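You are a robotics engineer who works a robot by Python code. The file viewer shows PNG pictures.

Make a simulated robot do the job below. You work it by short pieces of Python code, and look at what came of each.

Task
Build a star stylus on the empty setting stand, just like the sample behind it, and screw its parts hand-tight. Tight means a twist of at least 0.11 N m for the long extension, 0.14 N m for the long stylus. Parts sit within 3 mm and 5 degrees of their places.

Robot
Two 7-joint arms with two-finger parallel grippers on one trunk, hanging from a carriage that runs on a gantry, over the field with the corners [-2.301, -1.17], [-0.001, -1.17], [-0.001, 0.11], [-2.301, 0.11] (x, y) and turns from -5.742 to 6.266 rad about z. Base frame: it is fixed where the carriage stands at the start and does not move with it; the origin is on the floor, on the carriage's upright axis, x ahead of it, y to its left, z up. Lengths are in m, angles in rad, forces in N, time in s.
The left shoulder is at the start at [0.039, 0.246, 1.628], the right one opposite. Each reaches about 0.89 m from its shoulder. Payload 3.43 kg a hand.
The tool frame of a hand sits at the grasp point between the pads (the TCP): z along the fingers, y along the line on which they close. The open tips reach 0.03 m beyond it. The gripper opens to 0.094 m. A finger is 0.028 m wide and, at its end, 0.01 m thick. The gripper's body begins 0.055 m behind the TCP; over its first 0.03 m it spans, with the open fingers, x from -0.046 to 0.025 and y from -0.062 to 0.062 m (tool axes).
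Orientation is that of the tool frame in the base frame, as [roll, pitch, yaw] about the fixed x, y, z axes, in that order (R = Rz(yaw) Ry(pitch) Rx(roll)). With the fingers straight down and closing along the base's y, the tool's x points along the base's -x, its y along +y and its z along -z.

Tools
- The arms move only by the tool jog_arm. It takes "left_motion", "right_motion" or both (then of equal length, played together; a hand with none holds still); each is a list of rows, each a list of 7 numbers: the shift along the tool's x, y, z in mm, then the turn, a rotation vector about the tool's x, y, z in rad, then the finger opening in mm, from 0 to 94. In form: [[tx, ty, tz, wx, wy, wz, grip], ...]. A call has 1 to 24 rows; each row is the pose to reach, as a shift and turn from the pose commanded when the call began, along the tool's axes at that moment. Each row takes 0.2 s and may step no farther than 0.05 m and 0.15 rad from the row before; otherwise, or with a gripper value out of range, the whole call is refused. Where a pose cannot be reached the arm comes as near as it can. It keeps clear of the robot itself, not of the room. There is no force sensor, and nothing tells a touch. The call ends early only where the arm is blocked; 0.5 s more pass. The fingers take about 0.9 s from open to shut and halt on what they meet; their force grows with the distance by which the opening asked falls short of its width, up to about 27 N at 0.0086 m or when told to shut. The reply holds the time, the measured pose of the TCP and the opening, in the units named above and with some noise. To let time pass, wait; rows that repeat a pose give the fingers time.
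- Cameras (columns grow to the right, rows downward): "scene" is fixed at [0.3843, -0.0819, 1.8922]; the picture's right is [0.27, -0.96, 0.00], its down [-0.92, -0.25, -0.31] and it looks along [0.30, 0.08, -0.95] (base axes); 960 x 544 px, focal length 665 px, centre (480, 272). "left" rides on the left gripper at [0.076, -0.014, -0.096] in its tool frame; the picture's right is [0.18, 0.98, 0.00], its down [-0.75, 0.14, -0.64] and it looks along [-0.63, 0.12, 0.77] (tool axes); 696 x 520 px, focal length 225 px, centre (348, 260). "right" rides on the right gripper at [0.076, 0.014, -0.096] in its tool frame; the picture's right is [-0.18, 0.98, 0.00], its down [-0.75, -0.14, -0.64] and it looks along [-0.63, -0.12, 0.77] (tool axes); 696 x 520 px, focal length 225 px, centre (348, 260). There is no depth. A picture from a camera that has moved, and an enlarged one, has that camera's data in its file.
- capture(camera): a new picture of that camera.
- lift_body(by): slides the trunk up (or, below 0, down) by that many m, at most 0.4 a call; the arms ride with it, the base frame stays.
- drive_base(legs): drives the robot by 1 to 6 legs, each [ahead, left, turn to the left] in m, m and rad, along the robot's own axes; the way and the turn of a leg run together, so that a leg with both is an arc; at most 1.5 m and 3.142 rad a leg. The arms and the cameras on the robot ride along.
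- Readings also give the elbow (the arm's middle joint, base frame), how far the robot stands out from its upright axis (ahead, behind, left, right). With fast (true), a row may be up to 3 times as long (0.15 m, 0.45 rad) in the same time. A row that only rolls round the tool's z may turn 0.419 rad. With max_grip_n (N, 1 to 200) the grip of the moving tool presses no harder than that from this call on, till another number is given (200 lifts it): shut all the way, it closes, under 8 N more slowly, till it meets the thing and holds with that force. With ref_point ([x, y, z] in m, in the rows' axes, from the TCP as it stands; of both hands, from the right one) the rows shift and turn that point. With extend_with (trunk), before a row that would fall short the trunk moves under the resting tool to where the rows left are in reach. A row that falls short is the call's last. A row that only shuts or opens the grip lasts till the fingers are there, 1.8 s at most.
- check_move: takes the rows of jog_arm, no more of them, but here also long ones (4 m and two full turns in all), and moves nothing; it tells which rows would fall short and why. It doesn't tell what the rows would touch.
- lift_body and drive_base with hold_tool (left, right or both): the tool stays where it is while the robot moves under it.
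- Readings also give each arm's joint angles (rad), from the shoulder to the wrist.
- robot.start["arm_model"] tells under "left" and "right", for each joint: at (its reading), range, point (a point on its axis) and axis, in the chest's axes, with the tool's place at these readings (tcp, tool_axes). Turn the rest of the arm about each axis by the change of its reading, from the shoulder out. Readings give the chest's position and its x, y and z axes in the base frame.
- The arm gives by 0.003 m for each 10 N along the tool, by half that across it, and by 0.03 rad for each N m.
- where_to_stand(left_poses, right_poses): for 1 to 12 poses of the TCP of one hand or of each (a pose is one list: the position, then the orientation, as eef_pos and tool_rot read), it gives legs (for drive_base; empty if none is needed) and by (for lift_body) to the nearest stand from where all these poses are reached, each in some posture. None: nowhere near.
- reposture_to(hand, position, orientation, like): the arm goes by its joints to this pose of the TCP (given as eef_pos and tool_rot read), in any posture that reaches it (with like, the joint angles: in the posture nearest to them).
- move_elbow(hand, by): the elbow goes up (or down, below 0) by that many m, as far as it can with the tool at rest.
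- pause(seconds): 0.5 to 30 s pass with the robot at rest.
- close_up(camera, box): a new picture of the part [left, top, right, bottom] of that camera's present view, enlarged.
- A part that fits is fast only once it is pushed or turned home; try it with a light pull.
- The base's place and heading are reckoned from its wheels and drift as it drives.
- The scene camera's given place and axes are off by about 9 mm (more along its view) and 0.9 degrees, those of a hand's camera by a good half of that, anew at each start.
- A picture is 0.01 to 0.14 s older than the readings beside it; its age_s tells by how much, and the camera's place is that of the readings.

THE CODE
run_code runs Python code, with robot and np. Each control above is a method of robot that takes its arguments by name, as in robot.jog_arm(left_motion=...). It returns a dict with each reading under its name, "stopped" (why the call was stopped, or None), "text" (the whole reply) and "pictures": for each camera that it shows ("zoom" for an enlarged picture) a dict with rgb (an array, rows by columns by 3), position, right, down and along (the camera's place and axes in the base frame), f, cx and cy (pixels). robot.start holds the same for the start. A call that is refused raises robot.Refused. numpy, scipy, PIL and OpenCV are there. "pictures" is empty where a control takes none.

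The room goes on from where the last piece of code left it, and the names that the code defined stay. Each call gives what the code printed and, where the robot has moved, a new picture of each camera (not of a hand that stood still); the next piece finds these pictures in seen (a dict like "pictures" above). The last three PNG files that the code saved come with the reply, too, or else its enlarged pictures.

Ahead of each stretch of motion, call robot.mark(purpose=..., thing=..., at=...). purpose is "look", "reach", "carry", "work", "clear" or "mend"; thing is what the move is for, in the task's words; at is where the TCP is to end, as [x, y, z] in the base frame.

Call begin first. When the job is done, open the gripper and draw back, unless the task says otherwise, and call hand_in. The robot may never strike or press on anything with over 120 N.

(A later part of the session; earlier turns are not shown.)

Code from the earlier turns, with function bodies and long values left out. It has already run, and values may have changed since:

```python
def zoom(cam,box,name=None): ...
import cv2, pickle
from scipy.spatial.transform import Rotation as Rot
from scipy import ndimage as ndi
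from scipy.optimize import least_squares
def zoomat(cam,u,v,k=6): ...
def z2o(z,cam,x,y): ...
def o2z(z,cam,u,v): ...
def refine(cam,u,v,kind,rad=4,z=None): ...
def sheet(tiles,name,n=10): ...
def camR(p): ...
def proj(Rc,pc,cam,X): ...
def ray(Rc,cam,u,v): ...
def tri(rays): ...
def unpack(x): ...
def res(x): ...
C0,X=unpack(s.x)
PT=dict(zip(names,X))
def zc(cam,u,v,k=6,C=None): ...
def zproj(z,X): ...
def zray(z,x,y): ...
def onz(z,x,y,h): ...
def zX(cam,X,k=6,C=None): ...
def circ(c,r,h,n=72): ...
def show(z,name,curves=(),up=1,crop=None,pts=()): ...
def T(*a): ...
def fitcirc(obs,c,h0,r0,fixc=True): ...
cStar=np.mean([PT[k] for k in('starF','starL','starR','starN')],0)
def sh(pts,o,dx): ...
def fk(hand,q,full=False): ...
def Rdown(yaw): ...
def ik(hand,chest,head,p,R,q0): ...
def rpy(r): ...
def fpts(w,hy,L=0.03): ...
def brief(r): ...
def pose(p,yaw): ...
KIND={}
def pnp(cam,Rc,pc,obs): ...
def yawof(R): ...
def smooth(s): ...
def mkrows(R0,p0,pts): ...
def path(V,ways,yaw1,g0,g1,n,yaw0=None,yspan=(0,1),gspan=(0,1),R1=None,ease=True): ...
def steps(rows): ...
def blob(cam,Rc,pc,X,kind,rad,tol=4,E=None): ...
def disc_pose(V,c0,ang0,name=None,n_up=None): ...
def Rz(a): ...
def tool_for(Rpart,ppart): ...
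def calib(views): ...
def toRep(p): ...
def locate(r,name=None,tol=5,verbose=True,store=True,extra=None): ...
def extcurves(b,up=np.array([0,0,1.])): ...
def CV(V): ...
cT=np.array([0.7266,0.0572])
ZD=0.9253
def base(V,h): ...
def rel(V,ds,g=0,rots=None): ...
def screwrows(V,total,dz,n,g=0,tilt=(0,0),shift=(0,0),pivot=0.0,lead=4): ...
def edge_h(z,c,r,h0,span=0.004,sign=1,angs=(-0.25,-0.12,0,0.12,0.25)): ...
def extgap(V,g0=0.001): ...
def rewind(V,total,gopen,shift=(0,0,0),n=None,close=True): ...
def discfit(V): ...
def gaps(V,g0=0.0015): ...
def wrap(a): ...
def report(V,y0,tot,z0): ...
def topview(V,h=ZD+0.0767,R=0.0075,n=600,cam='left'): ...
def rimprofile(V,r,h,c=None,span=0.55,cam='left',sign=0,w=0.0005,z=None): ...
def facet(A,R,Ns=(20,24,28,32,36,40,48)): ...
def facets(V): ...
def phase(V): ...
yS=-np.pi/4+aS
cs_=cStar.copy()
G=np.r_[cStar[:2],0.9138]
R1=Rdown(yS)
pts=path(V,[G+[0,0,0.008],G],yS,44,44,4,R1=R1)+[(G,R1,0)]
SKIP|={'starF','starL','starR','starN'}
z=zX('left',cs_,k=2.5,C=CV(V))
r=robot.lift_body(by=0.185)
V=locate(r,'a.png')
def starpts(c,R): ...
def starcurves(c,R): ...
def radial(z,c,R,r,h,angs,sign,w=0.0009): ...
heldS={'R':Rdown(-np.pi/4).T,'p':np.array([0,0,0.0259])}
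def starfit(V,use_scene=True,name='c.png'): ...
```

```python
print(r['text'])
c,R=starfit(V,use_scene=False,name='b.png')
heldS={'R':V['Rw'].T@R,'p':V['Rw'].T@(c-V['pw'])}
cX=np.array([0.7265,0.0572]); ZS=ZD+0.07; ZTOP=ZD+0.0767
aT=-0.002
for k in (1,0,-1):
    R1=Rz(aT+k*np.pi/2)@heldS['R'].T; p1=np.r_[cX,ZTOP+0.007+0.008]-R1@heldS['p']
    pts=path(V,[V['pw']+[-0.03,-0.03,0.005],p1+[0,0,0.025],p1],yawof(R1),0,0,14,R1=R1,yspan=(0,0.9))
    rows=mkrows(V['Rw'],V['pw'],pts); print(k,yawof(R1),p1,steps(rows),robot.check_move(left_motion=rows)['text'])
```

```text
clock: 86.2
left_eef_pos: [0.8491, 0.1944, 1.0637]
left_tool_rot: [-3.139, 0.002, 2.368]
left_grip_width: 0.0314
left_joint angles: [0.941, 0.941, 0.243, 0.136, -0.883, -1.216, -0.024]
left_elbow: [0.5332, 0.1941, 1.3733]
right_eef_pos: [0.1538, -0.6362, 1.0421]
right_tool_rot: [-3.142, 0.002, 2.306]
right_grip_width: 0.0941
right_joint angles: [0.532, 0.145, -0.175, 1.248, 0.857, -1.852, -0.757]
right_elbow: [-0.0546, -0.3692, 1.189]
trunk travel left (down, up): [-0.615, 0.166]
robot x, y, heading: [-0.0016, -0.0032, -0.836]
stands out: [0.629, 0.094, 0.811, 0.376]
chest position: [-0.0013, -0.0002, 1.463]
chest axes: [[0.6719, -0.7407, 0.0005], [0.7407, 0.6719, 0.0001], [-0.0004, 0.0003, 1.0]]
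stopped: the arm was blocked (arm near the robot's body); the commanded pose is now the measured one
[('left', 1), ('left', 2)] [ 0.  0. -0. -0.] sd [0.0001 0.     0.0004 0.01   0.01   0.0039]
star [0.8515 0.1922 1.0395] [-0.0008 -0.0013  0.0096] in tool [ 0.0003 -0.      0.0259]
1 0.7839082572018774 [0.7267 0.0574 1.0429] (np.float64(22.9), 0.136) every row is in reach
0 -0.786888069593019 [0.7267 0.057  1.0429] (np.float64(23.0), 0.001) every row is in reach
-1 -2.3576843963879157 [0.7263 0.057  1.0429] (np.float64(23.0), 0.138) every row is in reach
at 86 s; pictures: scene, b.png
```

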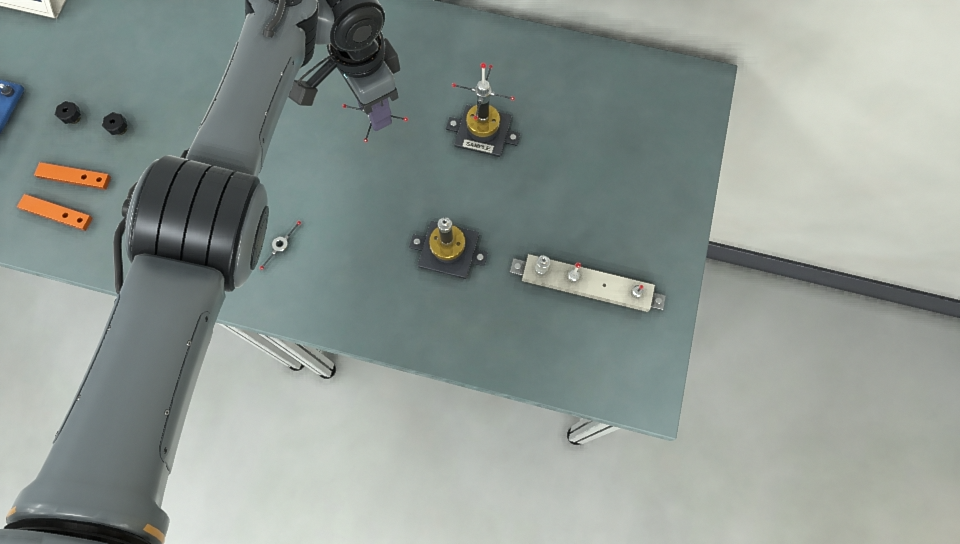

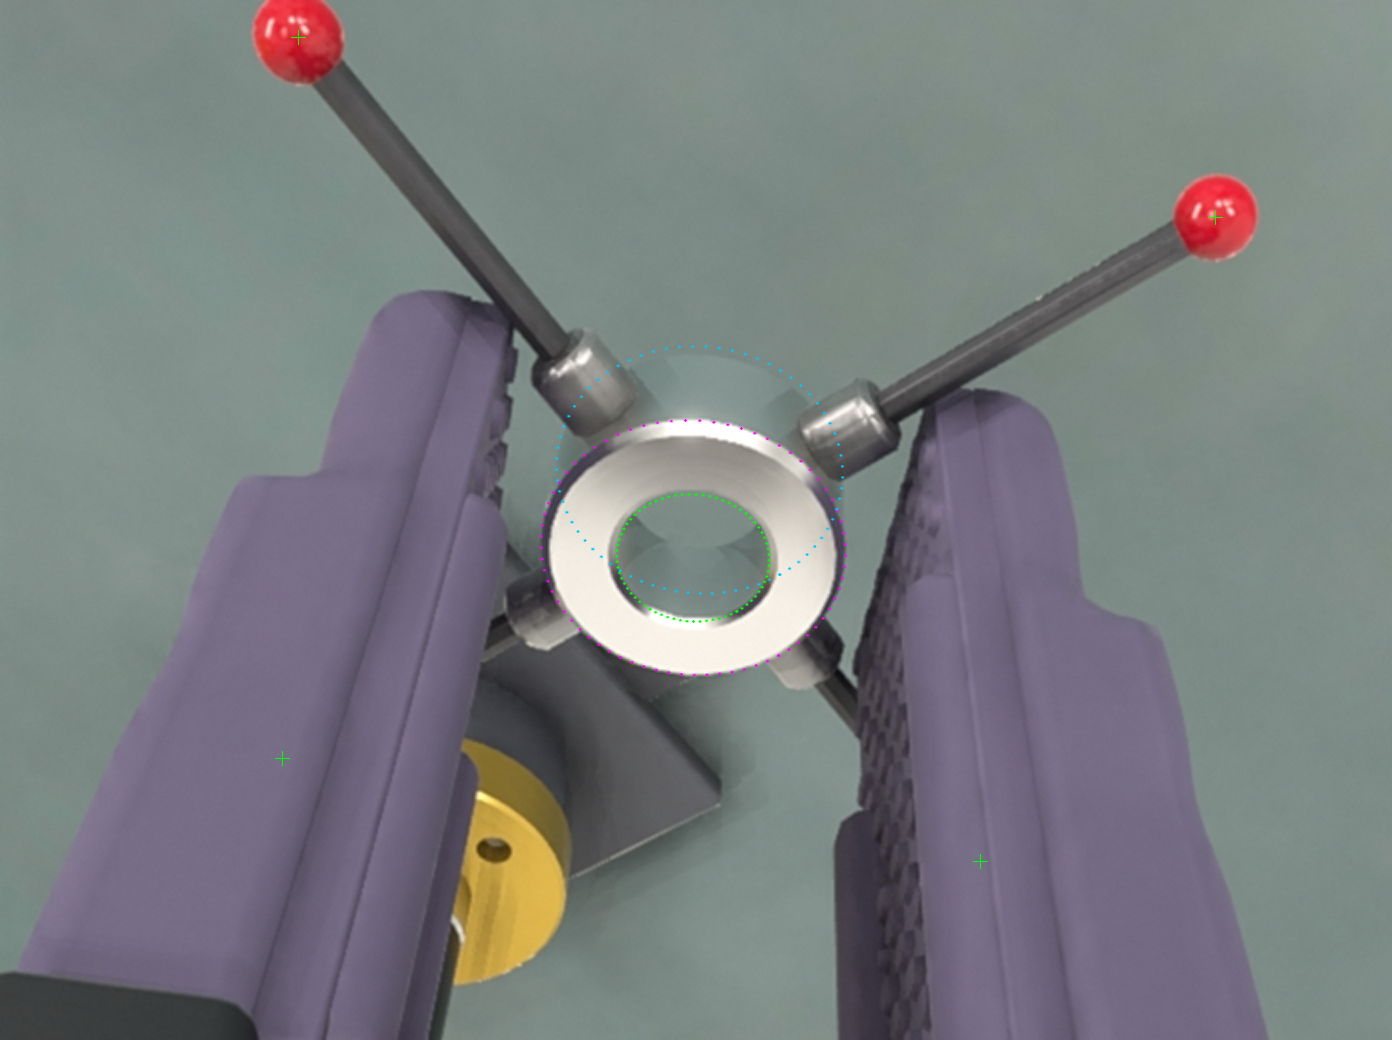

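```python
R1=Rz(aT+np.pi/2)@heldS['R'].T; p1=np.r_[cX,ZTOP+0.007+0.007]-R1@heldS['p']
pts=path(V,[V['pw']+[-0.03,-0.03,0.005],p1+[0,0,0.025],p1],yawof(R1),0,0,14,R1=R1,yspan=(0,0.9))
r=robot.jog_arm(left_motion=mkrows(V['Rw'],V['pw'],pts)); brief(r)
V=locate(r,'a.png')
c,R=starfit(V,use_scene=False,name='b.png'); print('off',c-np.r_[cX,ZS+0.007])
z=zX('left',c-[0,0,0.02],k=4,C=CV(V)); show(z,'c.png',extcurves(np.r_[cX,ZD]),up=2)
```

```text
stopped None t 89.4 pos [0.7253, 0.0605, 1.0407] rot [3.137, -0.002, -2.357] grip 0.0314 
 q [0.506, 0.222, 0.979, 1.283, -1.042, -1.923, 1.669] chest [-0.0005, -0.0002, 1.4627] base [-0.0015, -0.0032, -0.836]
resid {'rkBoltL': [0.02, 0.02], 'smBoltL': [0.02, -0.09], 'stBoltL': [-0.04, -0.07], 'stBoltR': [-0.02, -0.02], 'twoA': [-0.01, 0.02], 'twoB': [0.0, 0.08], 'smR': [-0.01, 0.08], 'smBoltR': [0.04, -0.03]}
tcp in W [0.727  0.0582 1.0422] yaw 0.7821 tilt [0.0046 0.0051] vs reading [ 0.0007  0.0017 -0.0004 -0.      0.0005  0.0006] sd [0.0007 0.0008 0.0003 0.0001 0.0001 0.0001]
[('left', 1), ('left', 2)] [ 0.  0. -0. -0.] sd [0.     0.0001 0.0004 0.01   0.01   0.0039]
star [0.7268 0.0581 1.0164] [ 0.0051 -0.0046  1.5658] in tool [ 0.0002 -0.0001  0.0259]
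off [0.0003 0.0009 0.0141]
at 89 s; pictures: scene, left, a.png, b.png, c.png
```

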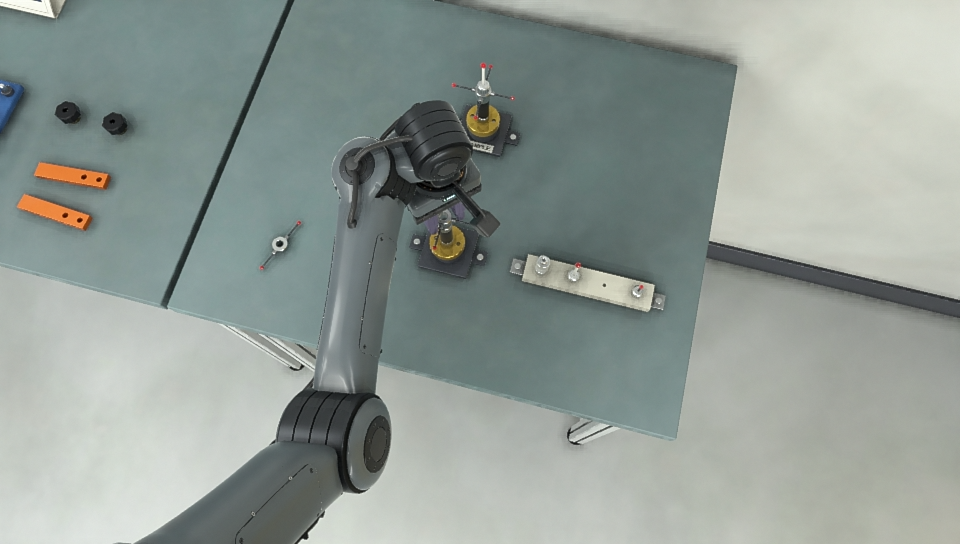

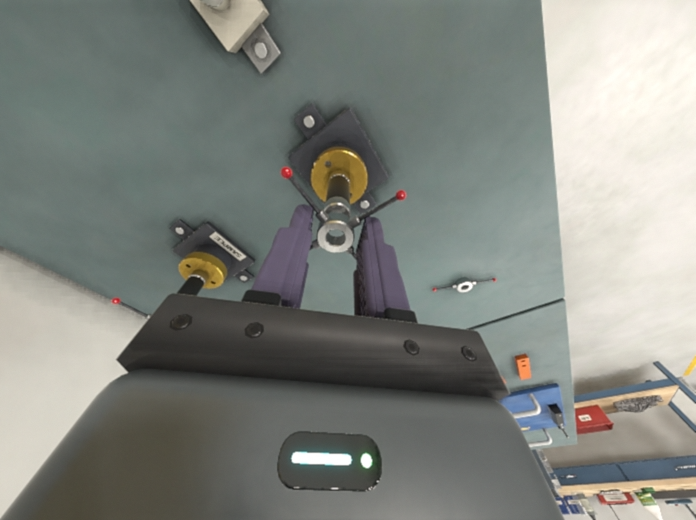

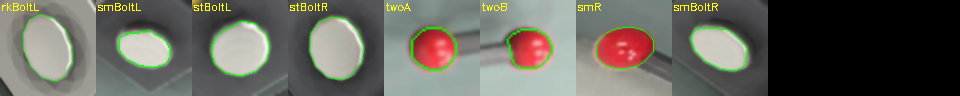

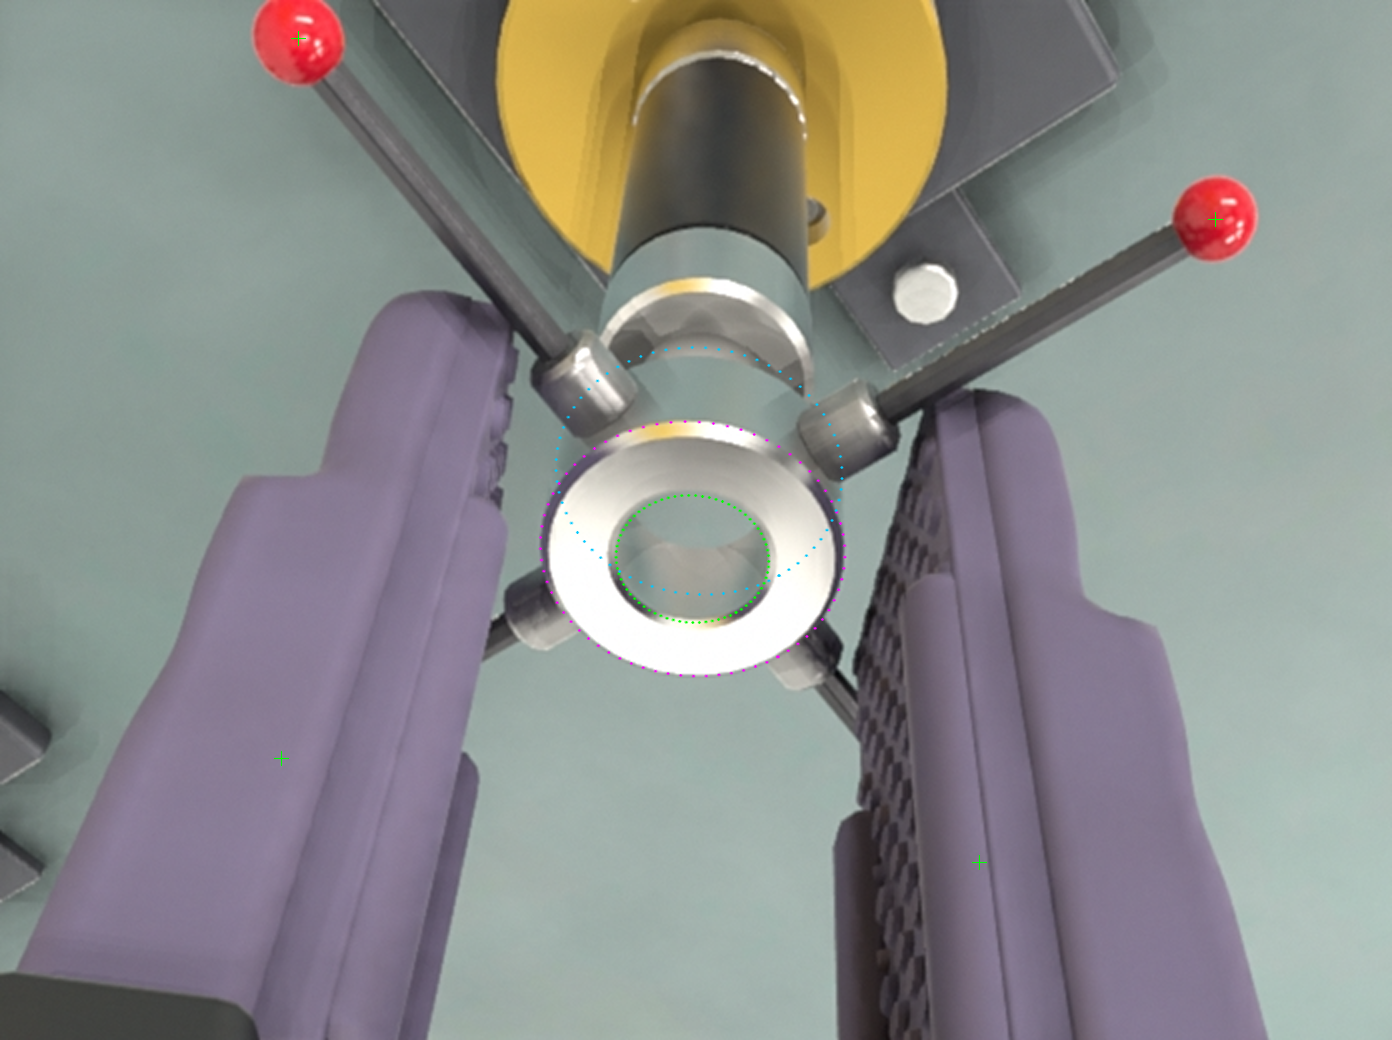

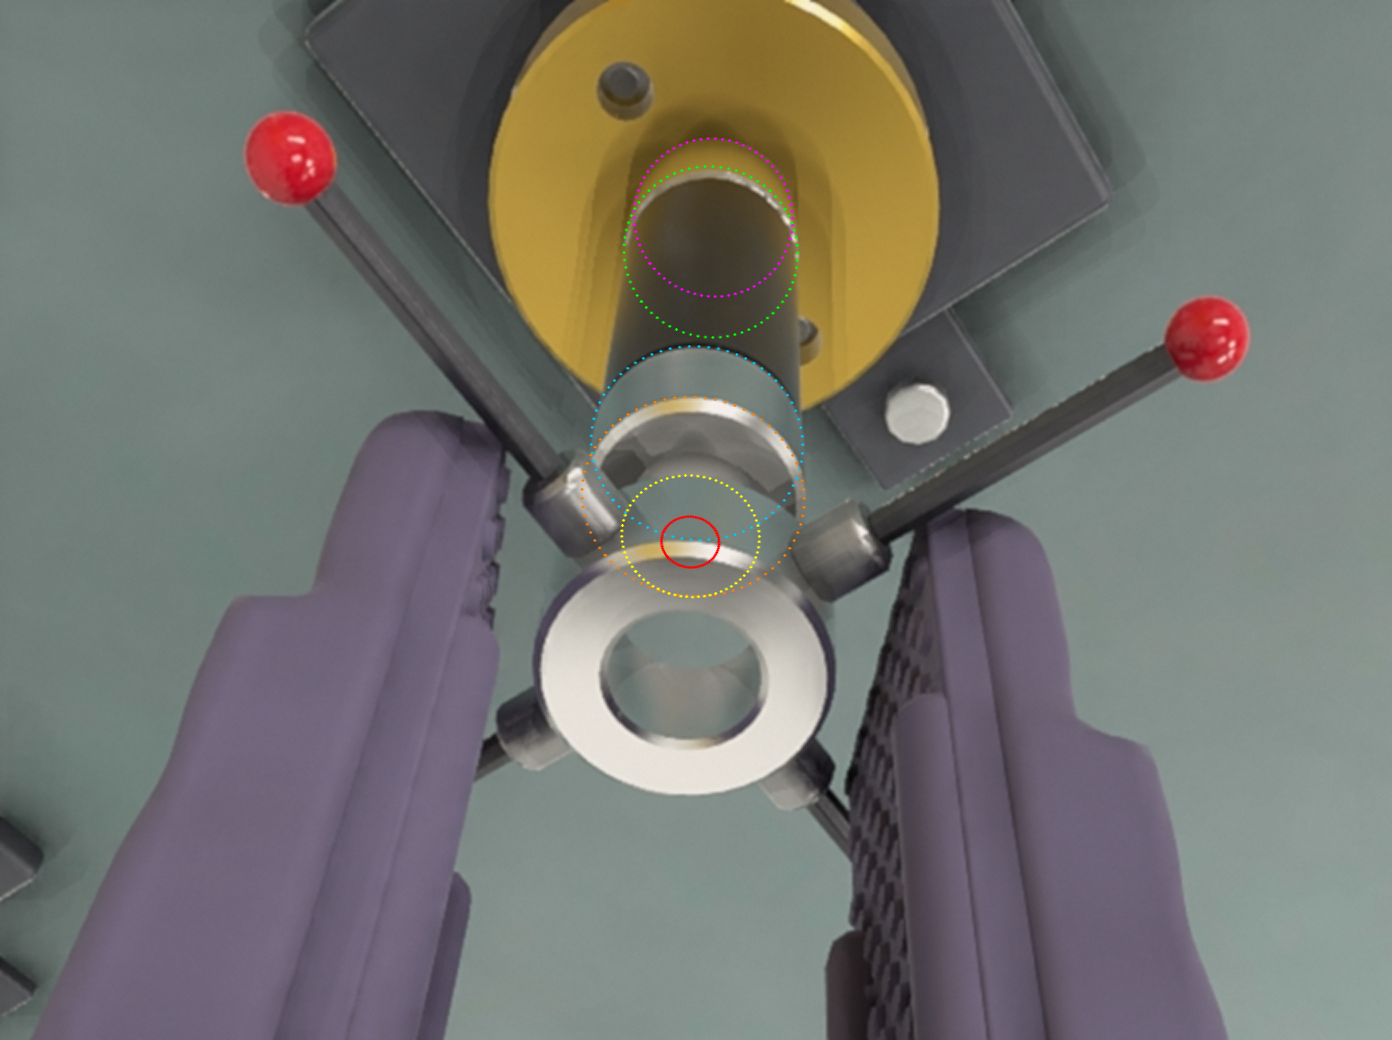

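```python
dxy=[-0.0003,-0.0009]; w=V['Rw'].T@np.array([-0.002,-0.002,0.008])
ds=[dxy+[dz] for dz in (-0.002,-0.0048,-0.0075,-0.0105,-0.0132,-0.0148)]
r=robot.jog_arm(left_motion=rel(V,ds,rots=[w]*6)); brief(r)
V=locate(r,'a.png')
c,R=starfit(V,use_scene=False,name='b.png'); print('off',c-np.r_[cX,ZS+0.007])
zs=zX('scene',np.r_[cT,0.96]); show(zs,'c.png',up=3,crop=(np.r_[cT,0.96],400,340))
```

```text
stopped None t 90.8 pos [0.7231, 0.0602, 1.0267] rot [-3.139, -0.007, -2.348] grip 0.0314 
 q [0.476, 0.236, 0.955, 1.257, -1.031, -1.868, 1.688] chest [-0.0006, -0.0001, 1.4627] base [-0.0015, -0.0032, -0.836]
resid {'rkBoltL': [0.02, 0.03], 'smBoltL': [0.04, -0.11], 'stBoltR': [-0.04, -0.05], 'twoA': [-0.0, 0.02], 'twoB': [-0.01, 0.03], 'smR': [-0.04, 0.05], 'smBoltR': [0.06, -0.03]}
tcp in W [0.7265 0.0575 1.028 ] yaw 0.7899 tilt [-0.0034  0.0029] vs reading [ 0.0013  0.0011 -0.0016  0.0016  0.      0.0004] sd [0.0007 0.0008 0.0003 0.0001 0.0001 0.0001]
[('left', 1), ('left', 2)] [-0. -0.  0.  0.] sd [0.     0.0001 0.0004 0.01   0.01   0.0039]
star [0.7263 0.0572 1.0021] [0.0029 0.0034 1.5733] in tool [ 0.0002 -0.      0.0259]
off [-0.0002  0.     -0.0002]
at 91 s; pictures: scene, left, a.png, b.png, c.png
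```

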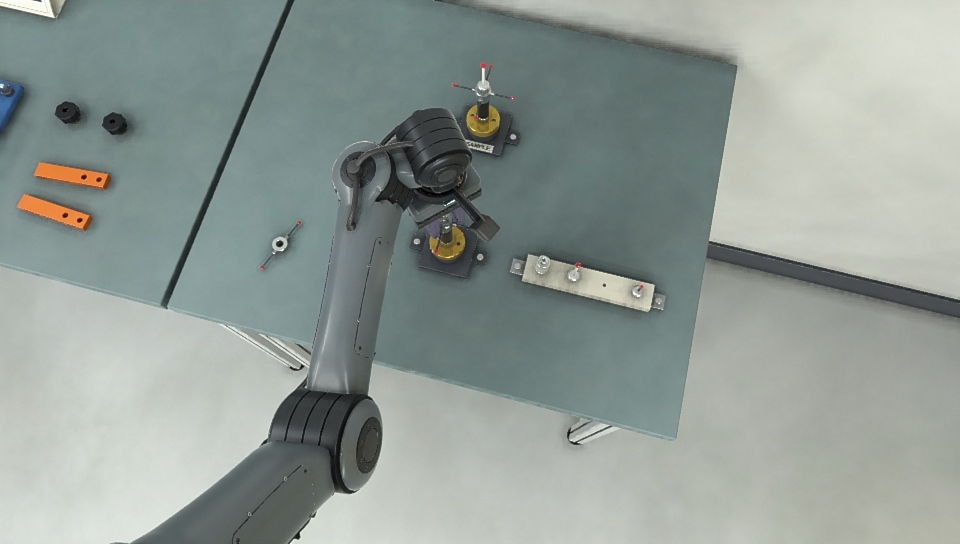

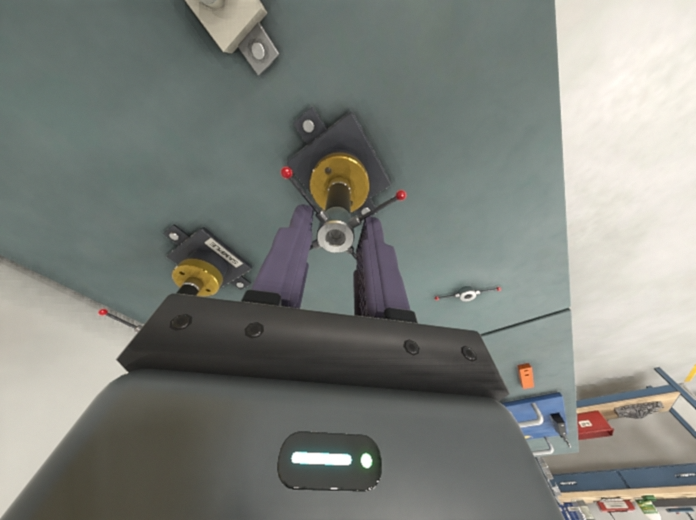

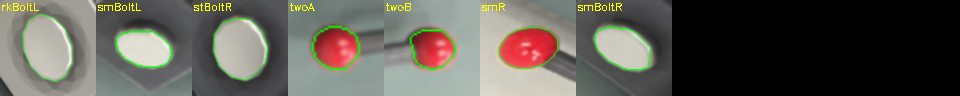

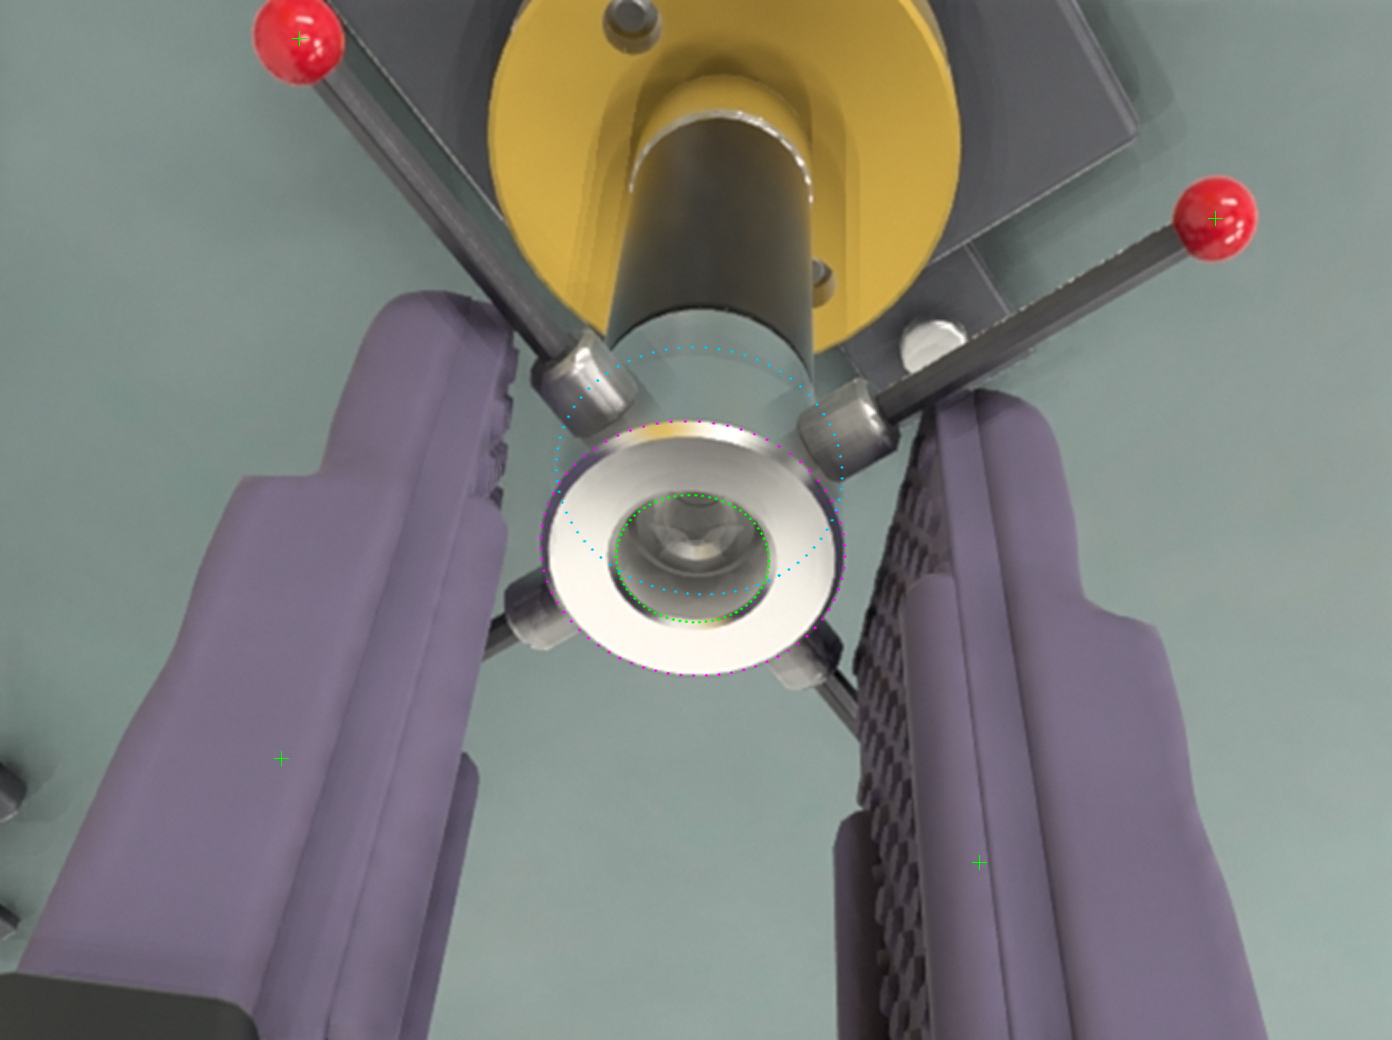

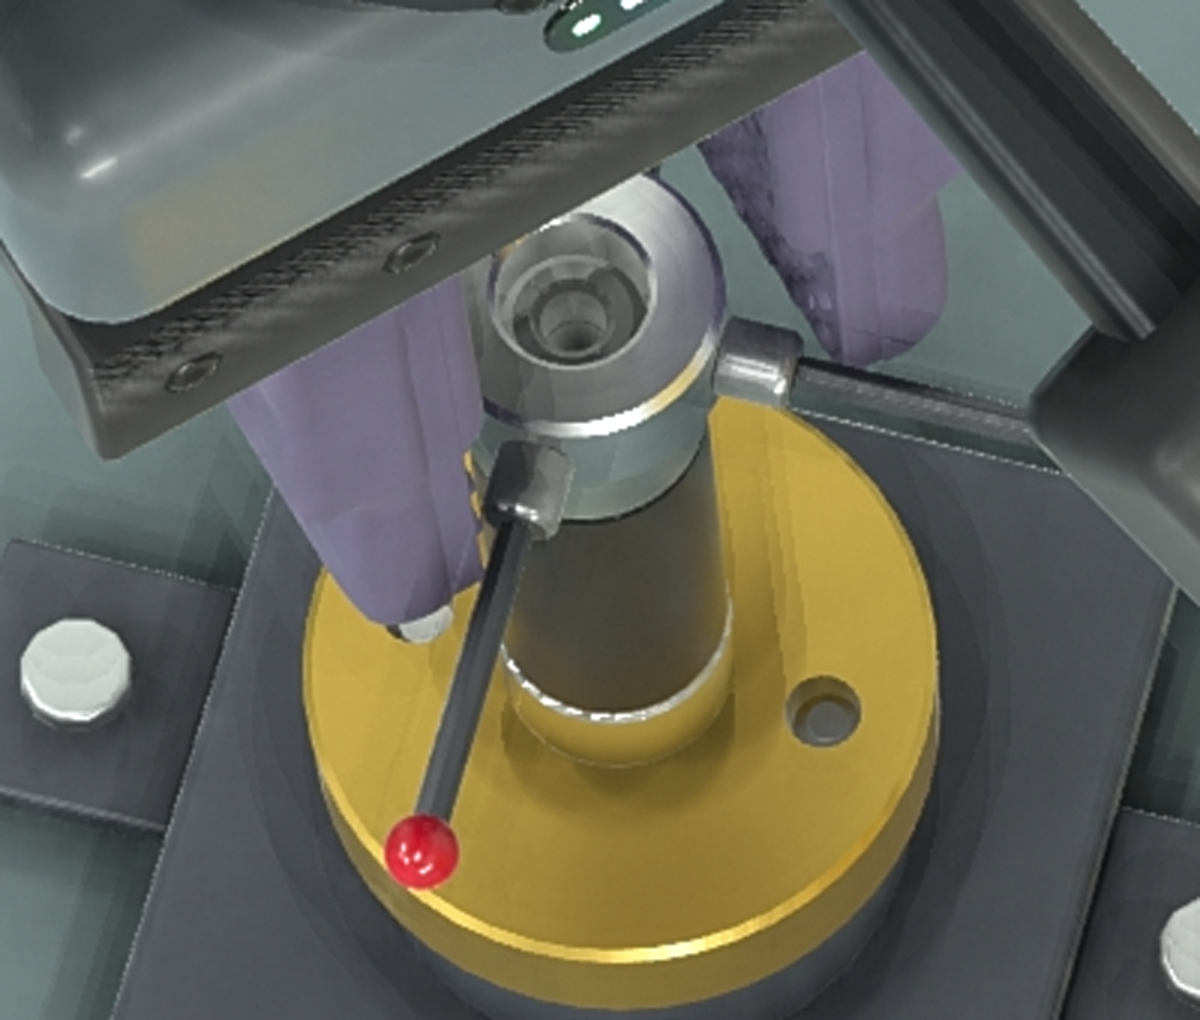

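```python
p0=V['pw']; y0=yawof(V['Rw']); cS=PT['longBall'][:2].copy()
robot.mark(purpose='clear',thing='star on the long extension',at=toRep(p0+[0,0,0.025]))
pts=[(p0,V['Rw'],44)]+[(p0+[0,0,dz],V['Rw'],44) for dz in (0.005,0.015,0.025)]
r=robot.jog_arm(left_motion=mkrows(V['Rw'],V['pw'],pts)); brief(r)
V=locate(r)
def starplace(V=None,c0=None,a0=0.0):
    c=np.r_[cX,1.0022] if c0 is None else c0; R=Rz(a0)
    for it in range(2):
        O=[]
        for cam,(Rc,pc) in ([('left',(V['Rc'],V['pc']))] if V else [])+[('scene',C0['scene'])]:
            for i,X in enumerate(starpts(c,R)):
                b=blob(cam,Rc,pc,X,'red',0.00275,tol=7 if it==0 else 2)
                if b is not None: O.append((cam,Rc,pc,i,b[0]))
        if not O: print('no balls seen'); return c,R
        def f(x):
            Rr=Rot.from_rotvec(x[3:]).as_matrix()@R; P=starpts(c+x[:3],Rr)
            return np.r_[np.concatenate([(proj(Rc,pc,cam,P[i])[0]-u)/0.1 for cam,Rc,pc,i,u in O]),x[3:5]/0.01,x[:3]/0.001]
        s=least_squares(f,np.zeros(6),x_scale=1e-3); c=c+s.x[:3]; R=Rot.from_rotvec(s.x[3:]).as_matrix()@R
    print('star',[(o[0][0],o[3]) for o in O],'res',np.abs(s.fun[:-5]).max()*0.1,'centre',c,'angles deg',np.degrees(Rot.from_matrix(R).as_euler('xyz')))
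    return c,R
starplace(V)
G=np.r_[cS,0.929]; p0=V['pw']
pts=path(V,[p0+[0,-0.06,0.02],G+[0,0,0.135],G+[0,0,0.075],G],2.0,44,34,16,yspan=(0,0.75),gspan=(0.2,0.6))
rows=mkrows(V['Rw'],V['pw'],pts); print(steps(rows),np.array([p[0]-[0,0,0.03] for p in pts])); print(robot.check_move(left_motion=rows)['text'])
```

```text
stopped None t 92.5 pos [0.7245, 0.0607, 1.0502] rot [-3.139, -0.007, -2.348] grip 0.0442 
 q [0.52, 0.202, 0.997, 1.316, -1.023, -1.951, 1.642] chest [-0.0006, -0.0002, 1.4627] base [-0.0015, -0.0032, -0.836]
resid {'rkBoltL': [0.03, -0.01], 'stBoltL': [-0.29, -0.31], 'stBoltR': [0.0, -0.01], 'twoA': [0.01, 0.03], 'twoB': [-0.0, 0.11], 'smR': [0.01, 0.06], 'smBoltR': [0.04, -0.04]}
tcp in W [0.7262 0.0572 1.0516] yaw 0.7907 tilt [-0.0036  0.0025] vs reading [ 0.0012  0.0007 -0.0008 -0.0001 -0.0007  0.0005] sd [0.0007 0.0009 0.0003 0.0002 0.0001 0.0002]
star [('l', 2), ('l', 3), ('s', 2), ('s', 3)] res 0.09303959184518362 centre [0.7263 0.0573 1.001 ] angles deg [0.556  0.2487 0.3733]
(np.float64(25.0), 0.111) [[ 0.7262  0.0491  1.024 ]
 [ 0.7261  0.0366  1.0267]
 [ 0.7261  0.0196  1.029 ]
 [ 0.7261 -0.0014  1.0303]
 [ 0.7261 -0.0252  1.0297]
 [ 0.7261 -0.05    1.0266]
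 [ 0.7261 -0.0739  1.0207]
 [ 0.726  -0.0952  1.0117]
 [ 0.726  -0.1126  0.9998]
 [ 0.726  -0.1255  0.9855]
 [ 0.726  -0.1341  0.9695]
 [ 0.726  -0.1391  0.9527]
 [ 0.726  -0.1415  0.9363]
 [ 0.726  -0.1424  0.9212]
 [ 0.726  -0.1426  0.9084]
 [ 0.726  -0.1427  0.899 ]]
every row is in reach
at 93 s; pictures: scene, left, 1266_zoom.png, 1267_zoom.png, 1268_zoom.png
```

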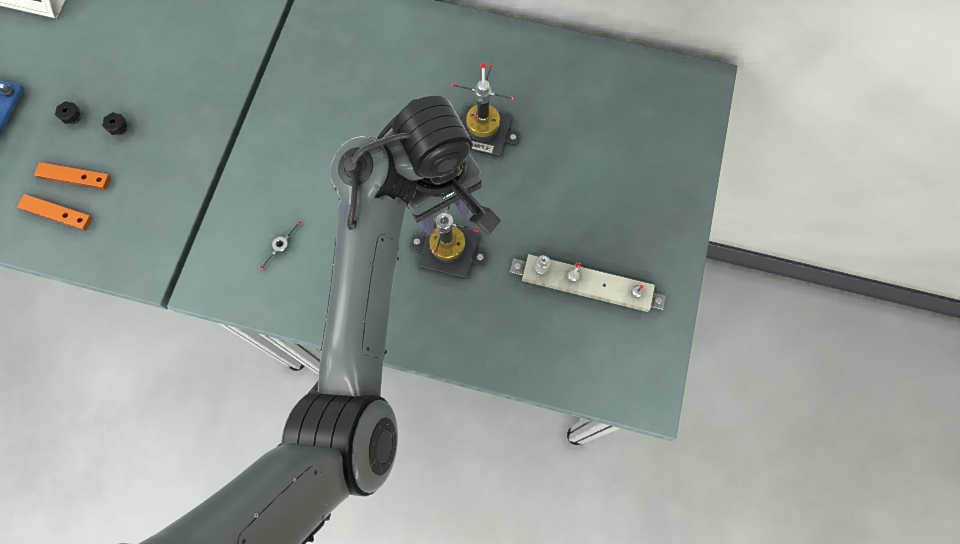

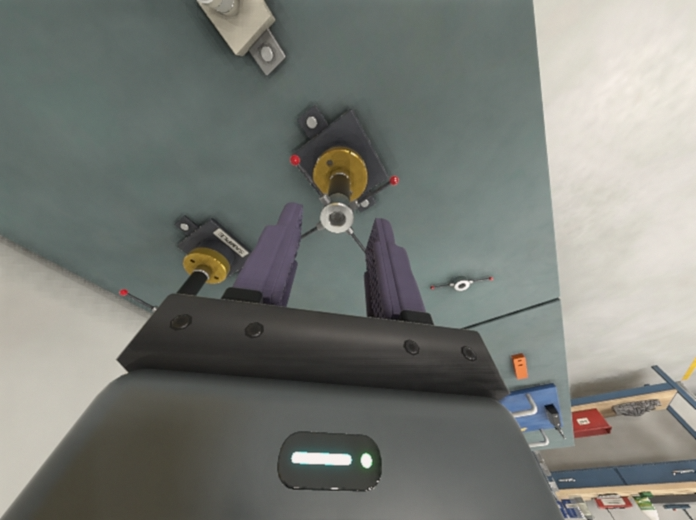

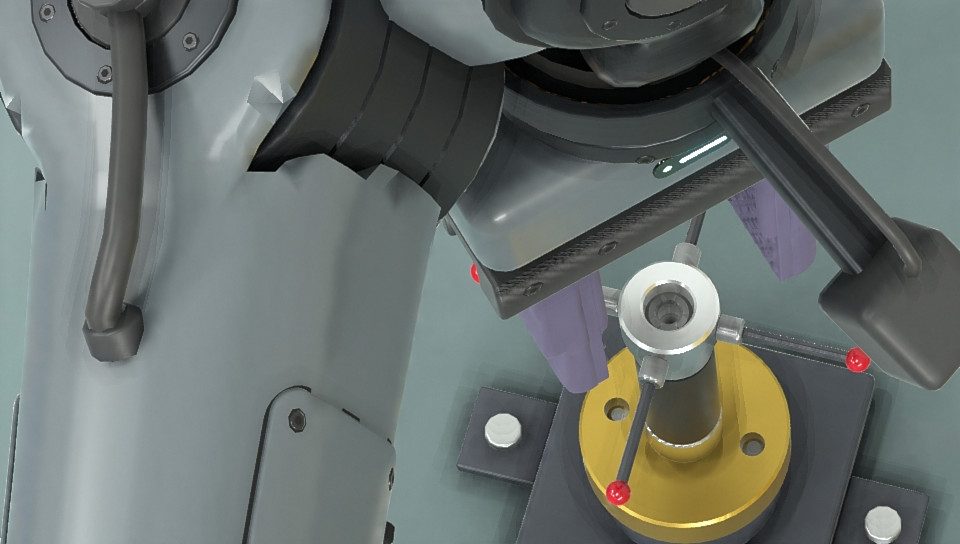

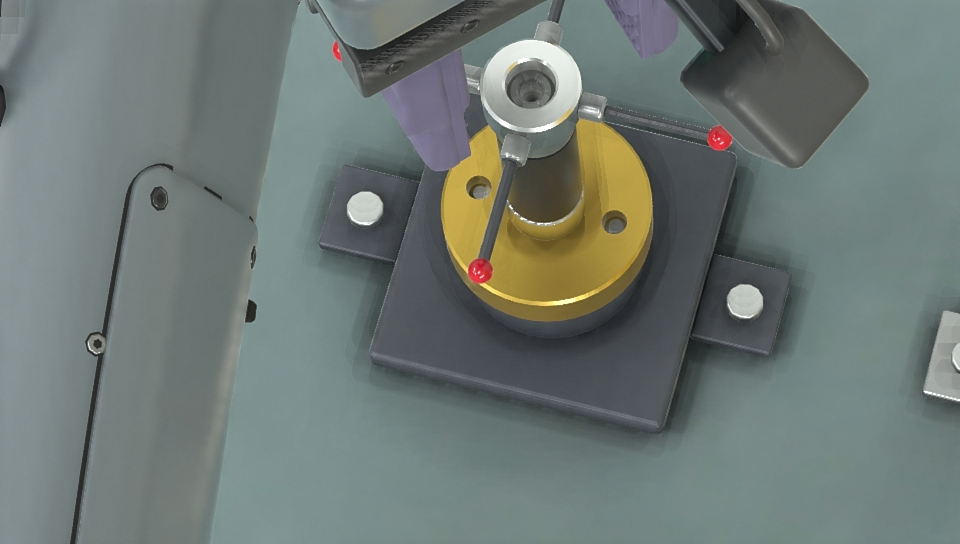

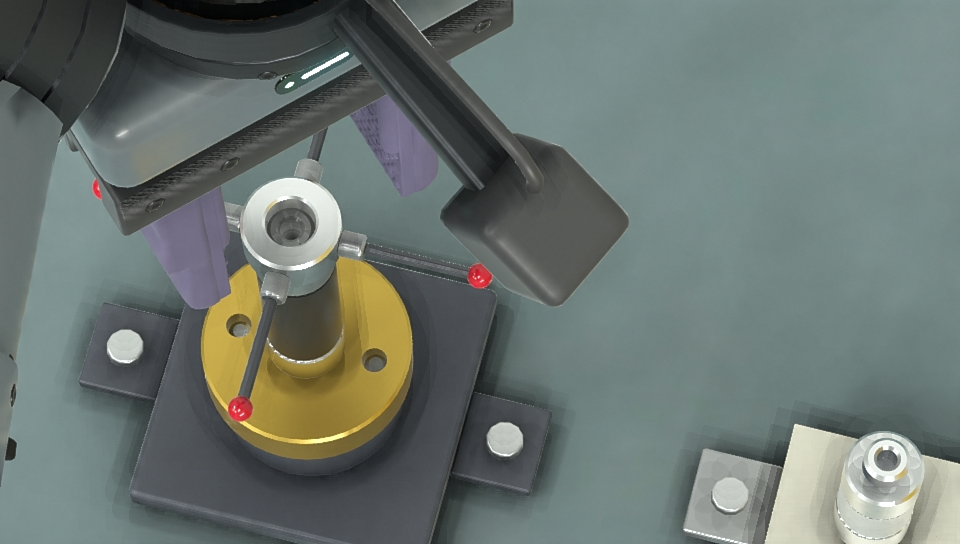

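```python
robot.mark(purpose='reach',thing='long stylus',at=toRep(G))
G=np.r_[cS,0.9295]
pts=path(V,[p0+[0,-0.06,0.02],G+[0,0,0.135],G+[0,0,0.075],G],2.0,44,34,16,yspan=(0,0.75),gspan=(0.2,0.6))
r=robot.jog_arm(left_motion=mkrows(V['Rw'],V['pw'],pts)); brief(r)
V=locate(r,'a.png')
def stycurves(b,up=np.array([0,0,1.])):
    Rl=Rot.align_vectors([up],[[0,0,1.]])[0].as_matrix()
    return [circ([0,0],rr,h)@Rl.T+b for rr,h in ((0.0085,0),(0.009,0.012),(0.0075,0.0135),(0.002,0.0135),(0.004,0.0604))]
z=zX('left',np.r_[cS,0.93],k=3,C=CV(V)); show(z,'c.png',stycurves(np.r_[cS,0.897]),up=2)
print('off',V['pw']-G); starplace(None)
```

```text
stopped None t 96.6 pos [0.7242, -0.1395, 0.9289] rot [-3.141, 0.005, -1.135] grip 0.0393 
 q [0.646, 0.225, 0.264, 0.705, -0.079, -1.389, 2.571] chest [-0.0015, -0.0007, 1.4617] base [-0.0015, -0.0032, -0.836]
resid {'longBall': [-0.01, -0.0], 'shortBall': [0.0, 0.0]}
tcp in W [ 0.726  -0.1423  0.9305] yaw 2.0044 tilt [0.0067 0.0003] vs reading [-0.0001  0.     -0.0001  0.0004 -0.0002  0.0011] sd [0.0011 0.0012 0.0007 0.0001 0.     0.0001]
off [0.0001 0.0004 0.001 ]
star [('s', 0), ('s', 1), ('s', 2), ('s', 3)] res 0.07970745007429514 centre [0.7263 0.0572 1.0011] angles deg [ 0.0208 -0.0308  0.2328]
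at 97 s; pictures: scene, left, a.png, c.png
```

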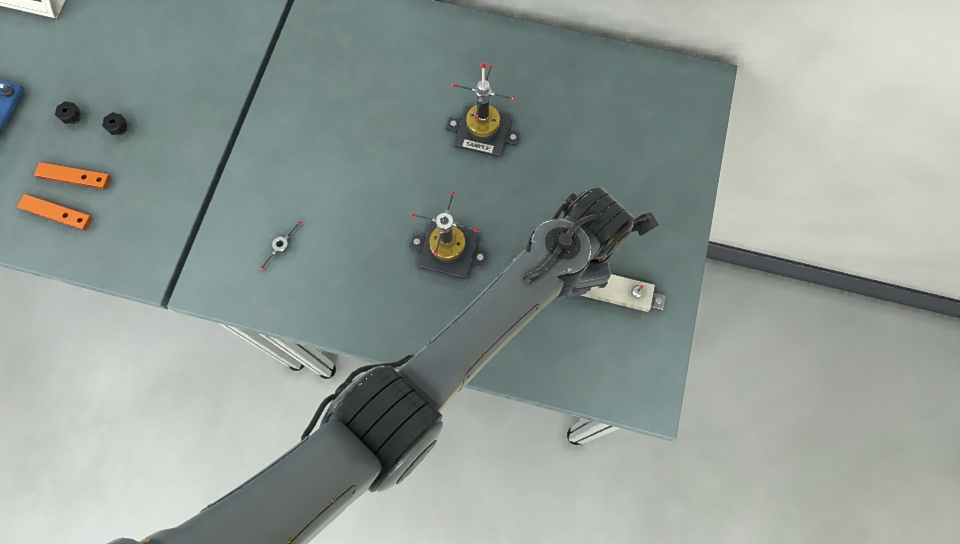

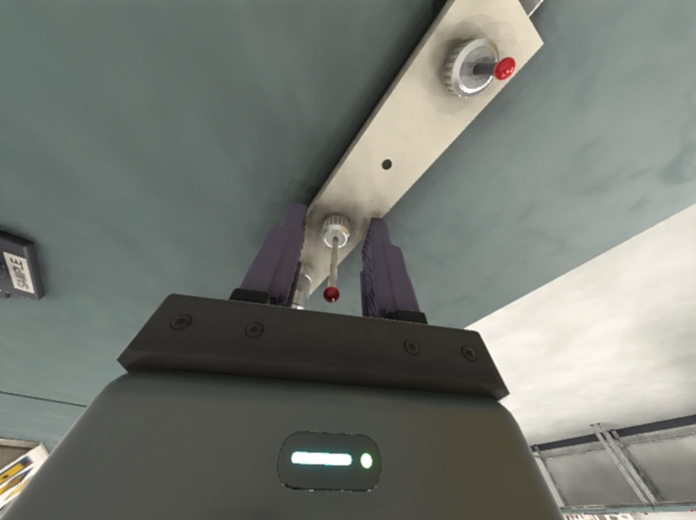

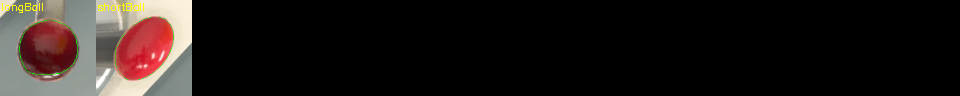

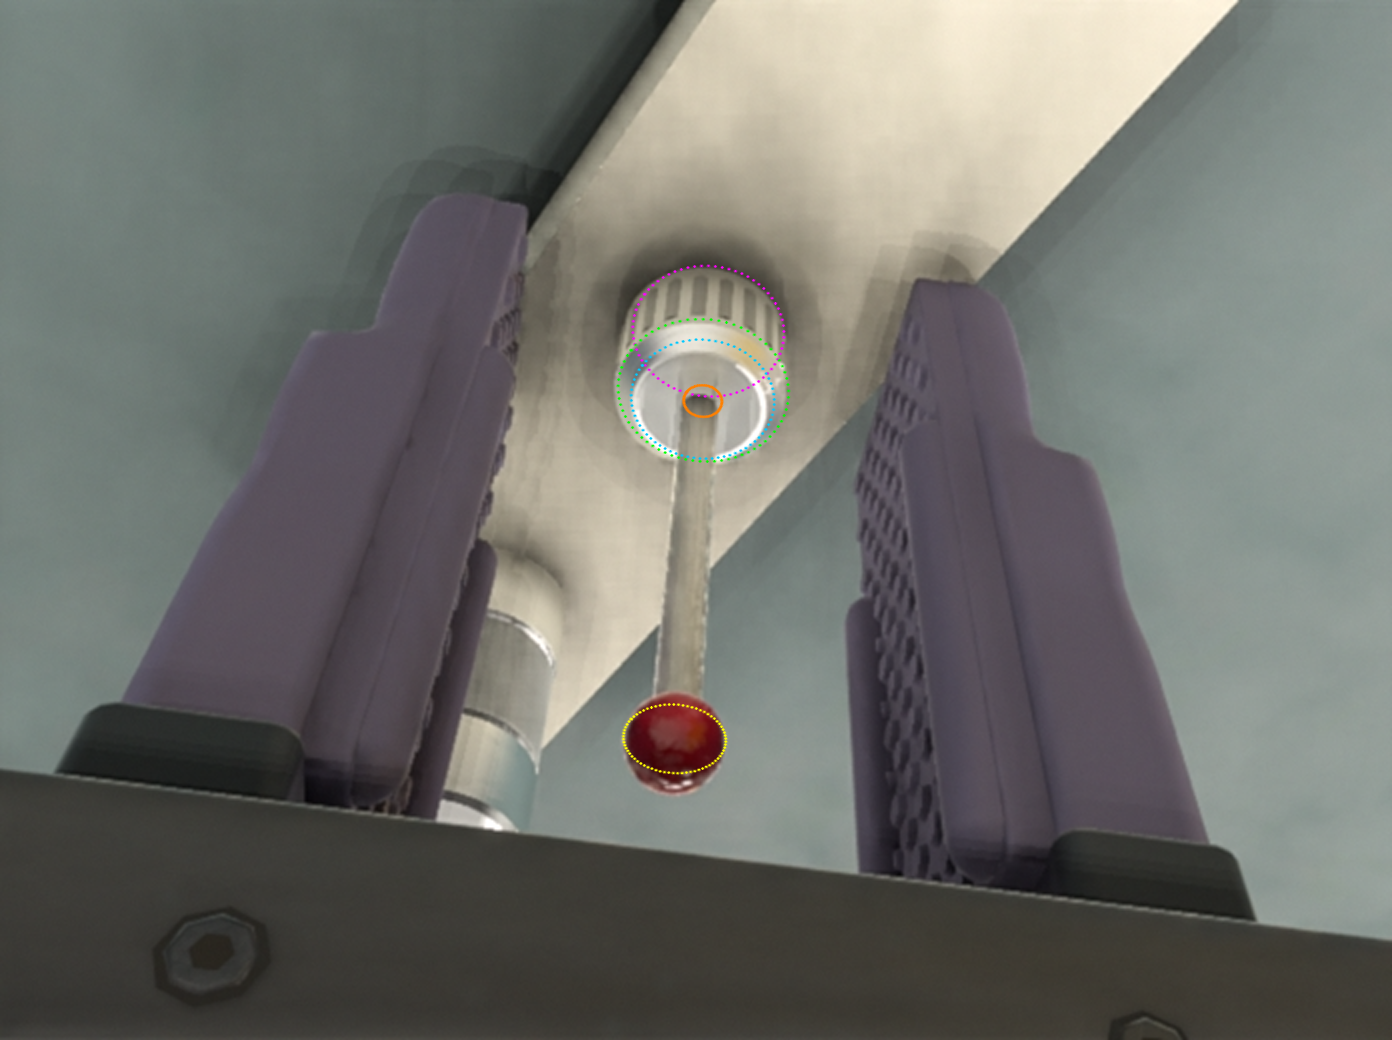

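```python
w=V['Rw'].T@np.array([-0.004,0,0]); d=[0,-0.0001,-0.0012]
rows=rel(V,[d],g=34,rots=[w])+rel(V,[d],g=0,rots=[w])
r=robot.jog_arm(left_motion=rows,max_grip_n=18); brief(r)
PT['rkHoleE']=np.array([0.726,-0.1926,0.897]); KIND['rkHoleE']=('dark',0.0031)
SKIP|={'longBall'}
V=locate(r,'a.png'); Vpick=V
z=zX('left',np.r_[cS,0.93],k=4,C=CV(V)); show(z,'b.png',stycurves(np.r_[cS,0.897]),up=2); zsty0=z
robot.mark(purpose='carry',thing='long stylus to the top of the star',at=toRep([cX[0],cX[1],1.043]))
r=robot.lift_body(by=0.09); brief(r)
V=locate(r)
heldY={'p':Vpick['Rw'].T@(np.r_[cS,0.897]-Vpick['pw']),'up':Vpick['Rw'].T@np.array([0,0,1.])}; print(heldY)
b=base(V,heldY); z=zX('left',b+[0,0,0.033],k=4,C=CV(V)); show(z,'c.png',stycurves(b,V['Rw']@heldY['up']),up=2)
```

```text
stopped None t 97.9 pos [0.7243, -0.139, 0.9286] rot [3.139, -0.004, -1.135] grip 0.0171 
 q [0.641, 0.223, 0.272, 0.712, -0.079, -1.384, 2.567] chest [-0.0016, -0.0007, 1.4617] base [-0.0015, -0.0032, -0.836]
resid {'shortBall': [0.01, 0.01], 'rkHoleE': [-0.02, -0.03]}
tcp in W [ 0.726  -0.1422  0.9291] yaw 2.0041 tilt [-0.0029 -0.0009] vs reading [-0.0002 -0.0003 -0.0004  0.0002 -0.0007  0.    ] sd [0.0012 0.0011 0.001  0.0001 0.     0.0001]
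stopped the arm was blocked (arm near the robot's body); the commanded pose is now the measured one t 98.6 pos [0.7244, -0.139, 0.9285] rot [3.139, -0.004, -1.135] grip 0.0171 
 q [0.646, 0.223, 0.271, 0.696, -0.077, -1.372, 2.566] chest [-0.0005, -0.0003, 1.4622] base [-0.0015, -0.0032, -0.836]
resid {'shortBall': [0.02, 0.02], 'rkHoleE': [-0.03, -0.03]}
tcp in W [ 0.7261 -0.1422  0.929 ] yaw 2.004 tilt [-0.0029 -0.001 ] vs reading [-0.0003 -0.0004 -0.0005  0.0002 -0.0007  0.0001] sd [0.0012 0.0012 0.0011 0.0001 0.     0.0001]
{'p': array([0.0003, 0.0002, 0.0321]), 'up': array([ 0.003 ,  0.0004, -1.    ])}
at 99 s; pictures: scene, left, a.png, b.png, c.png
```

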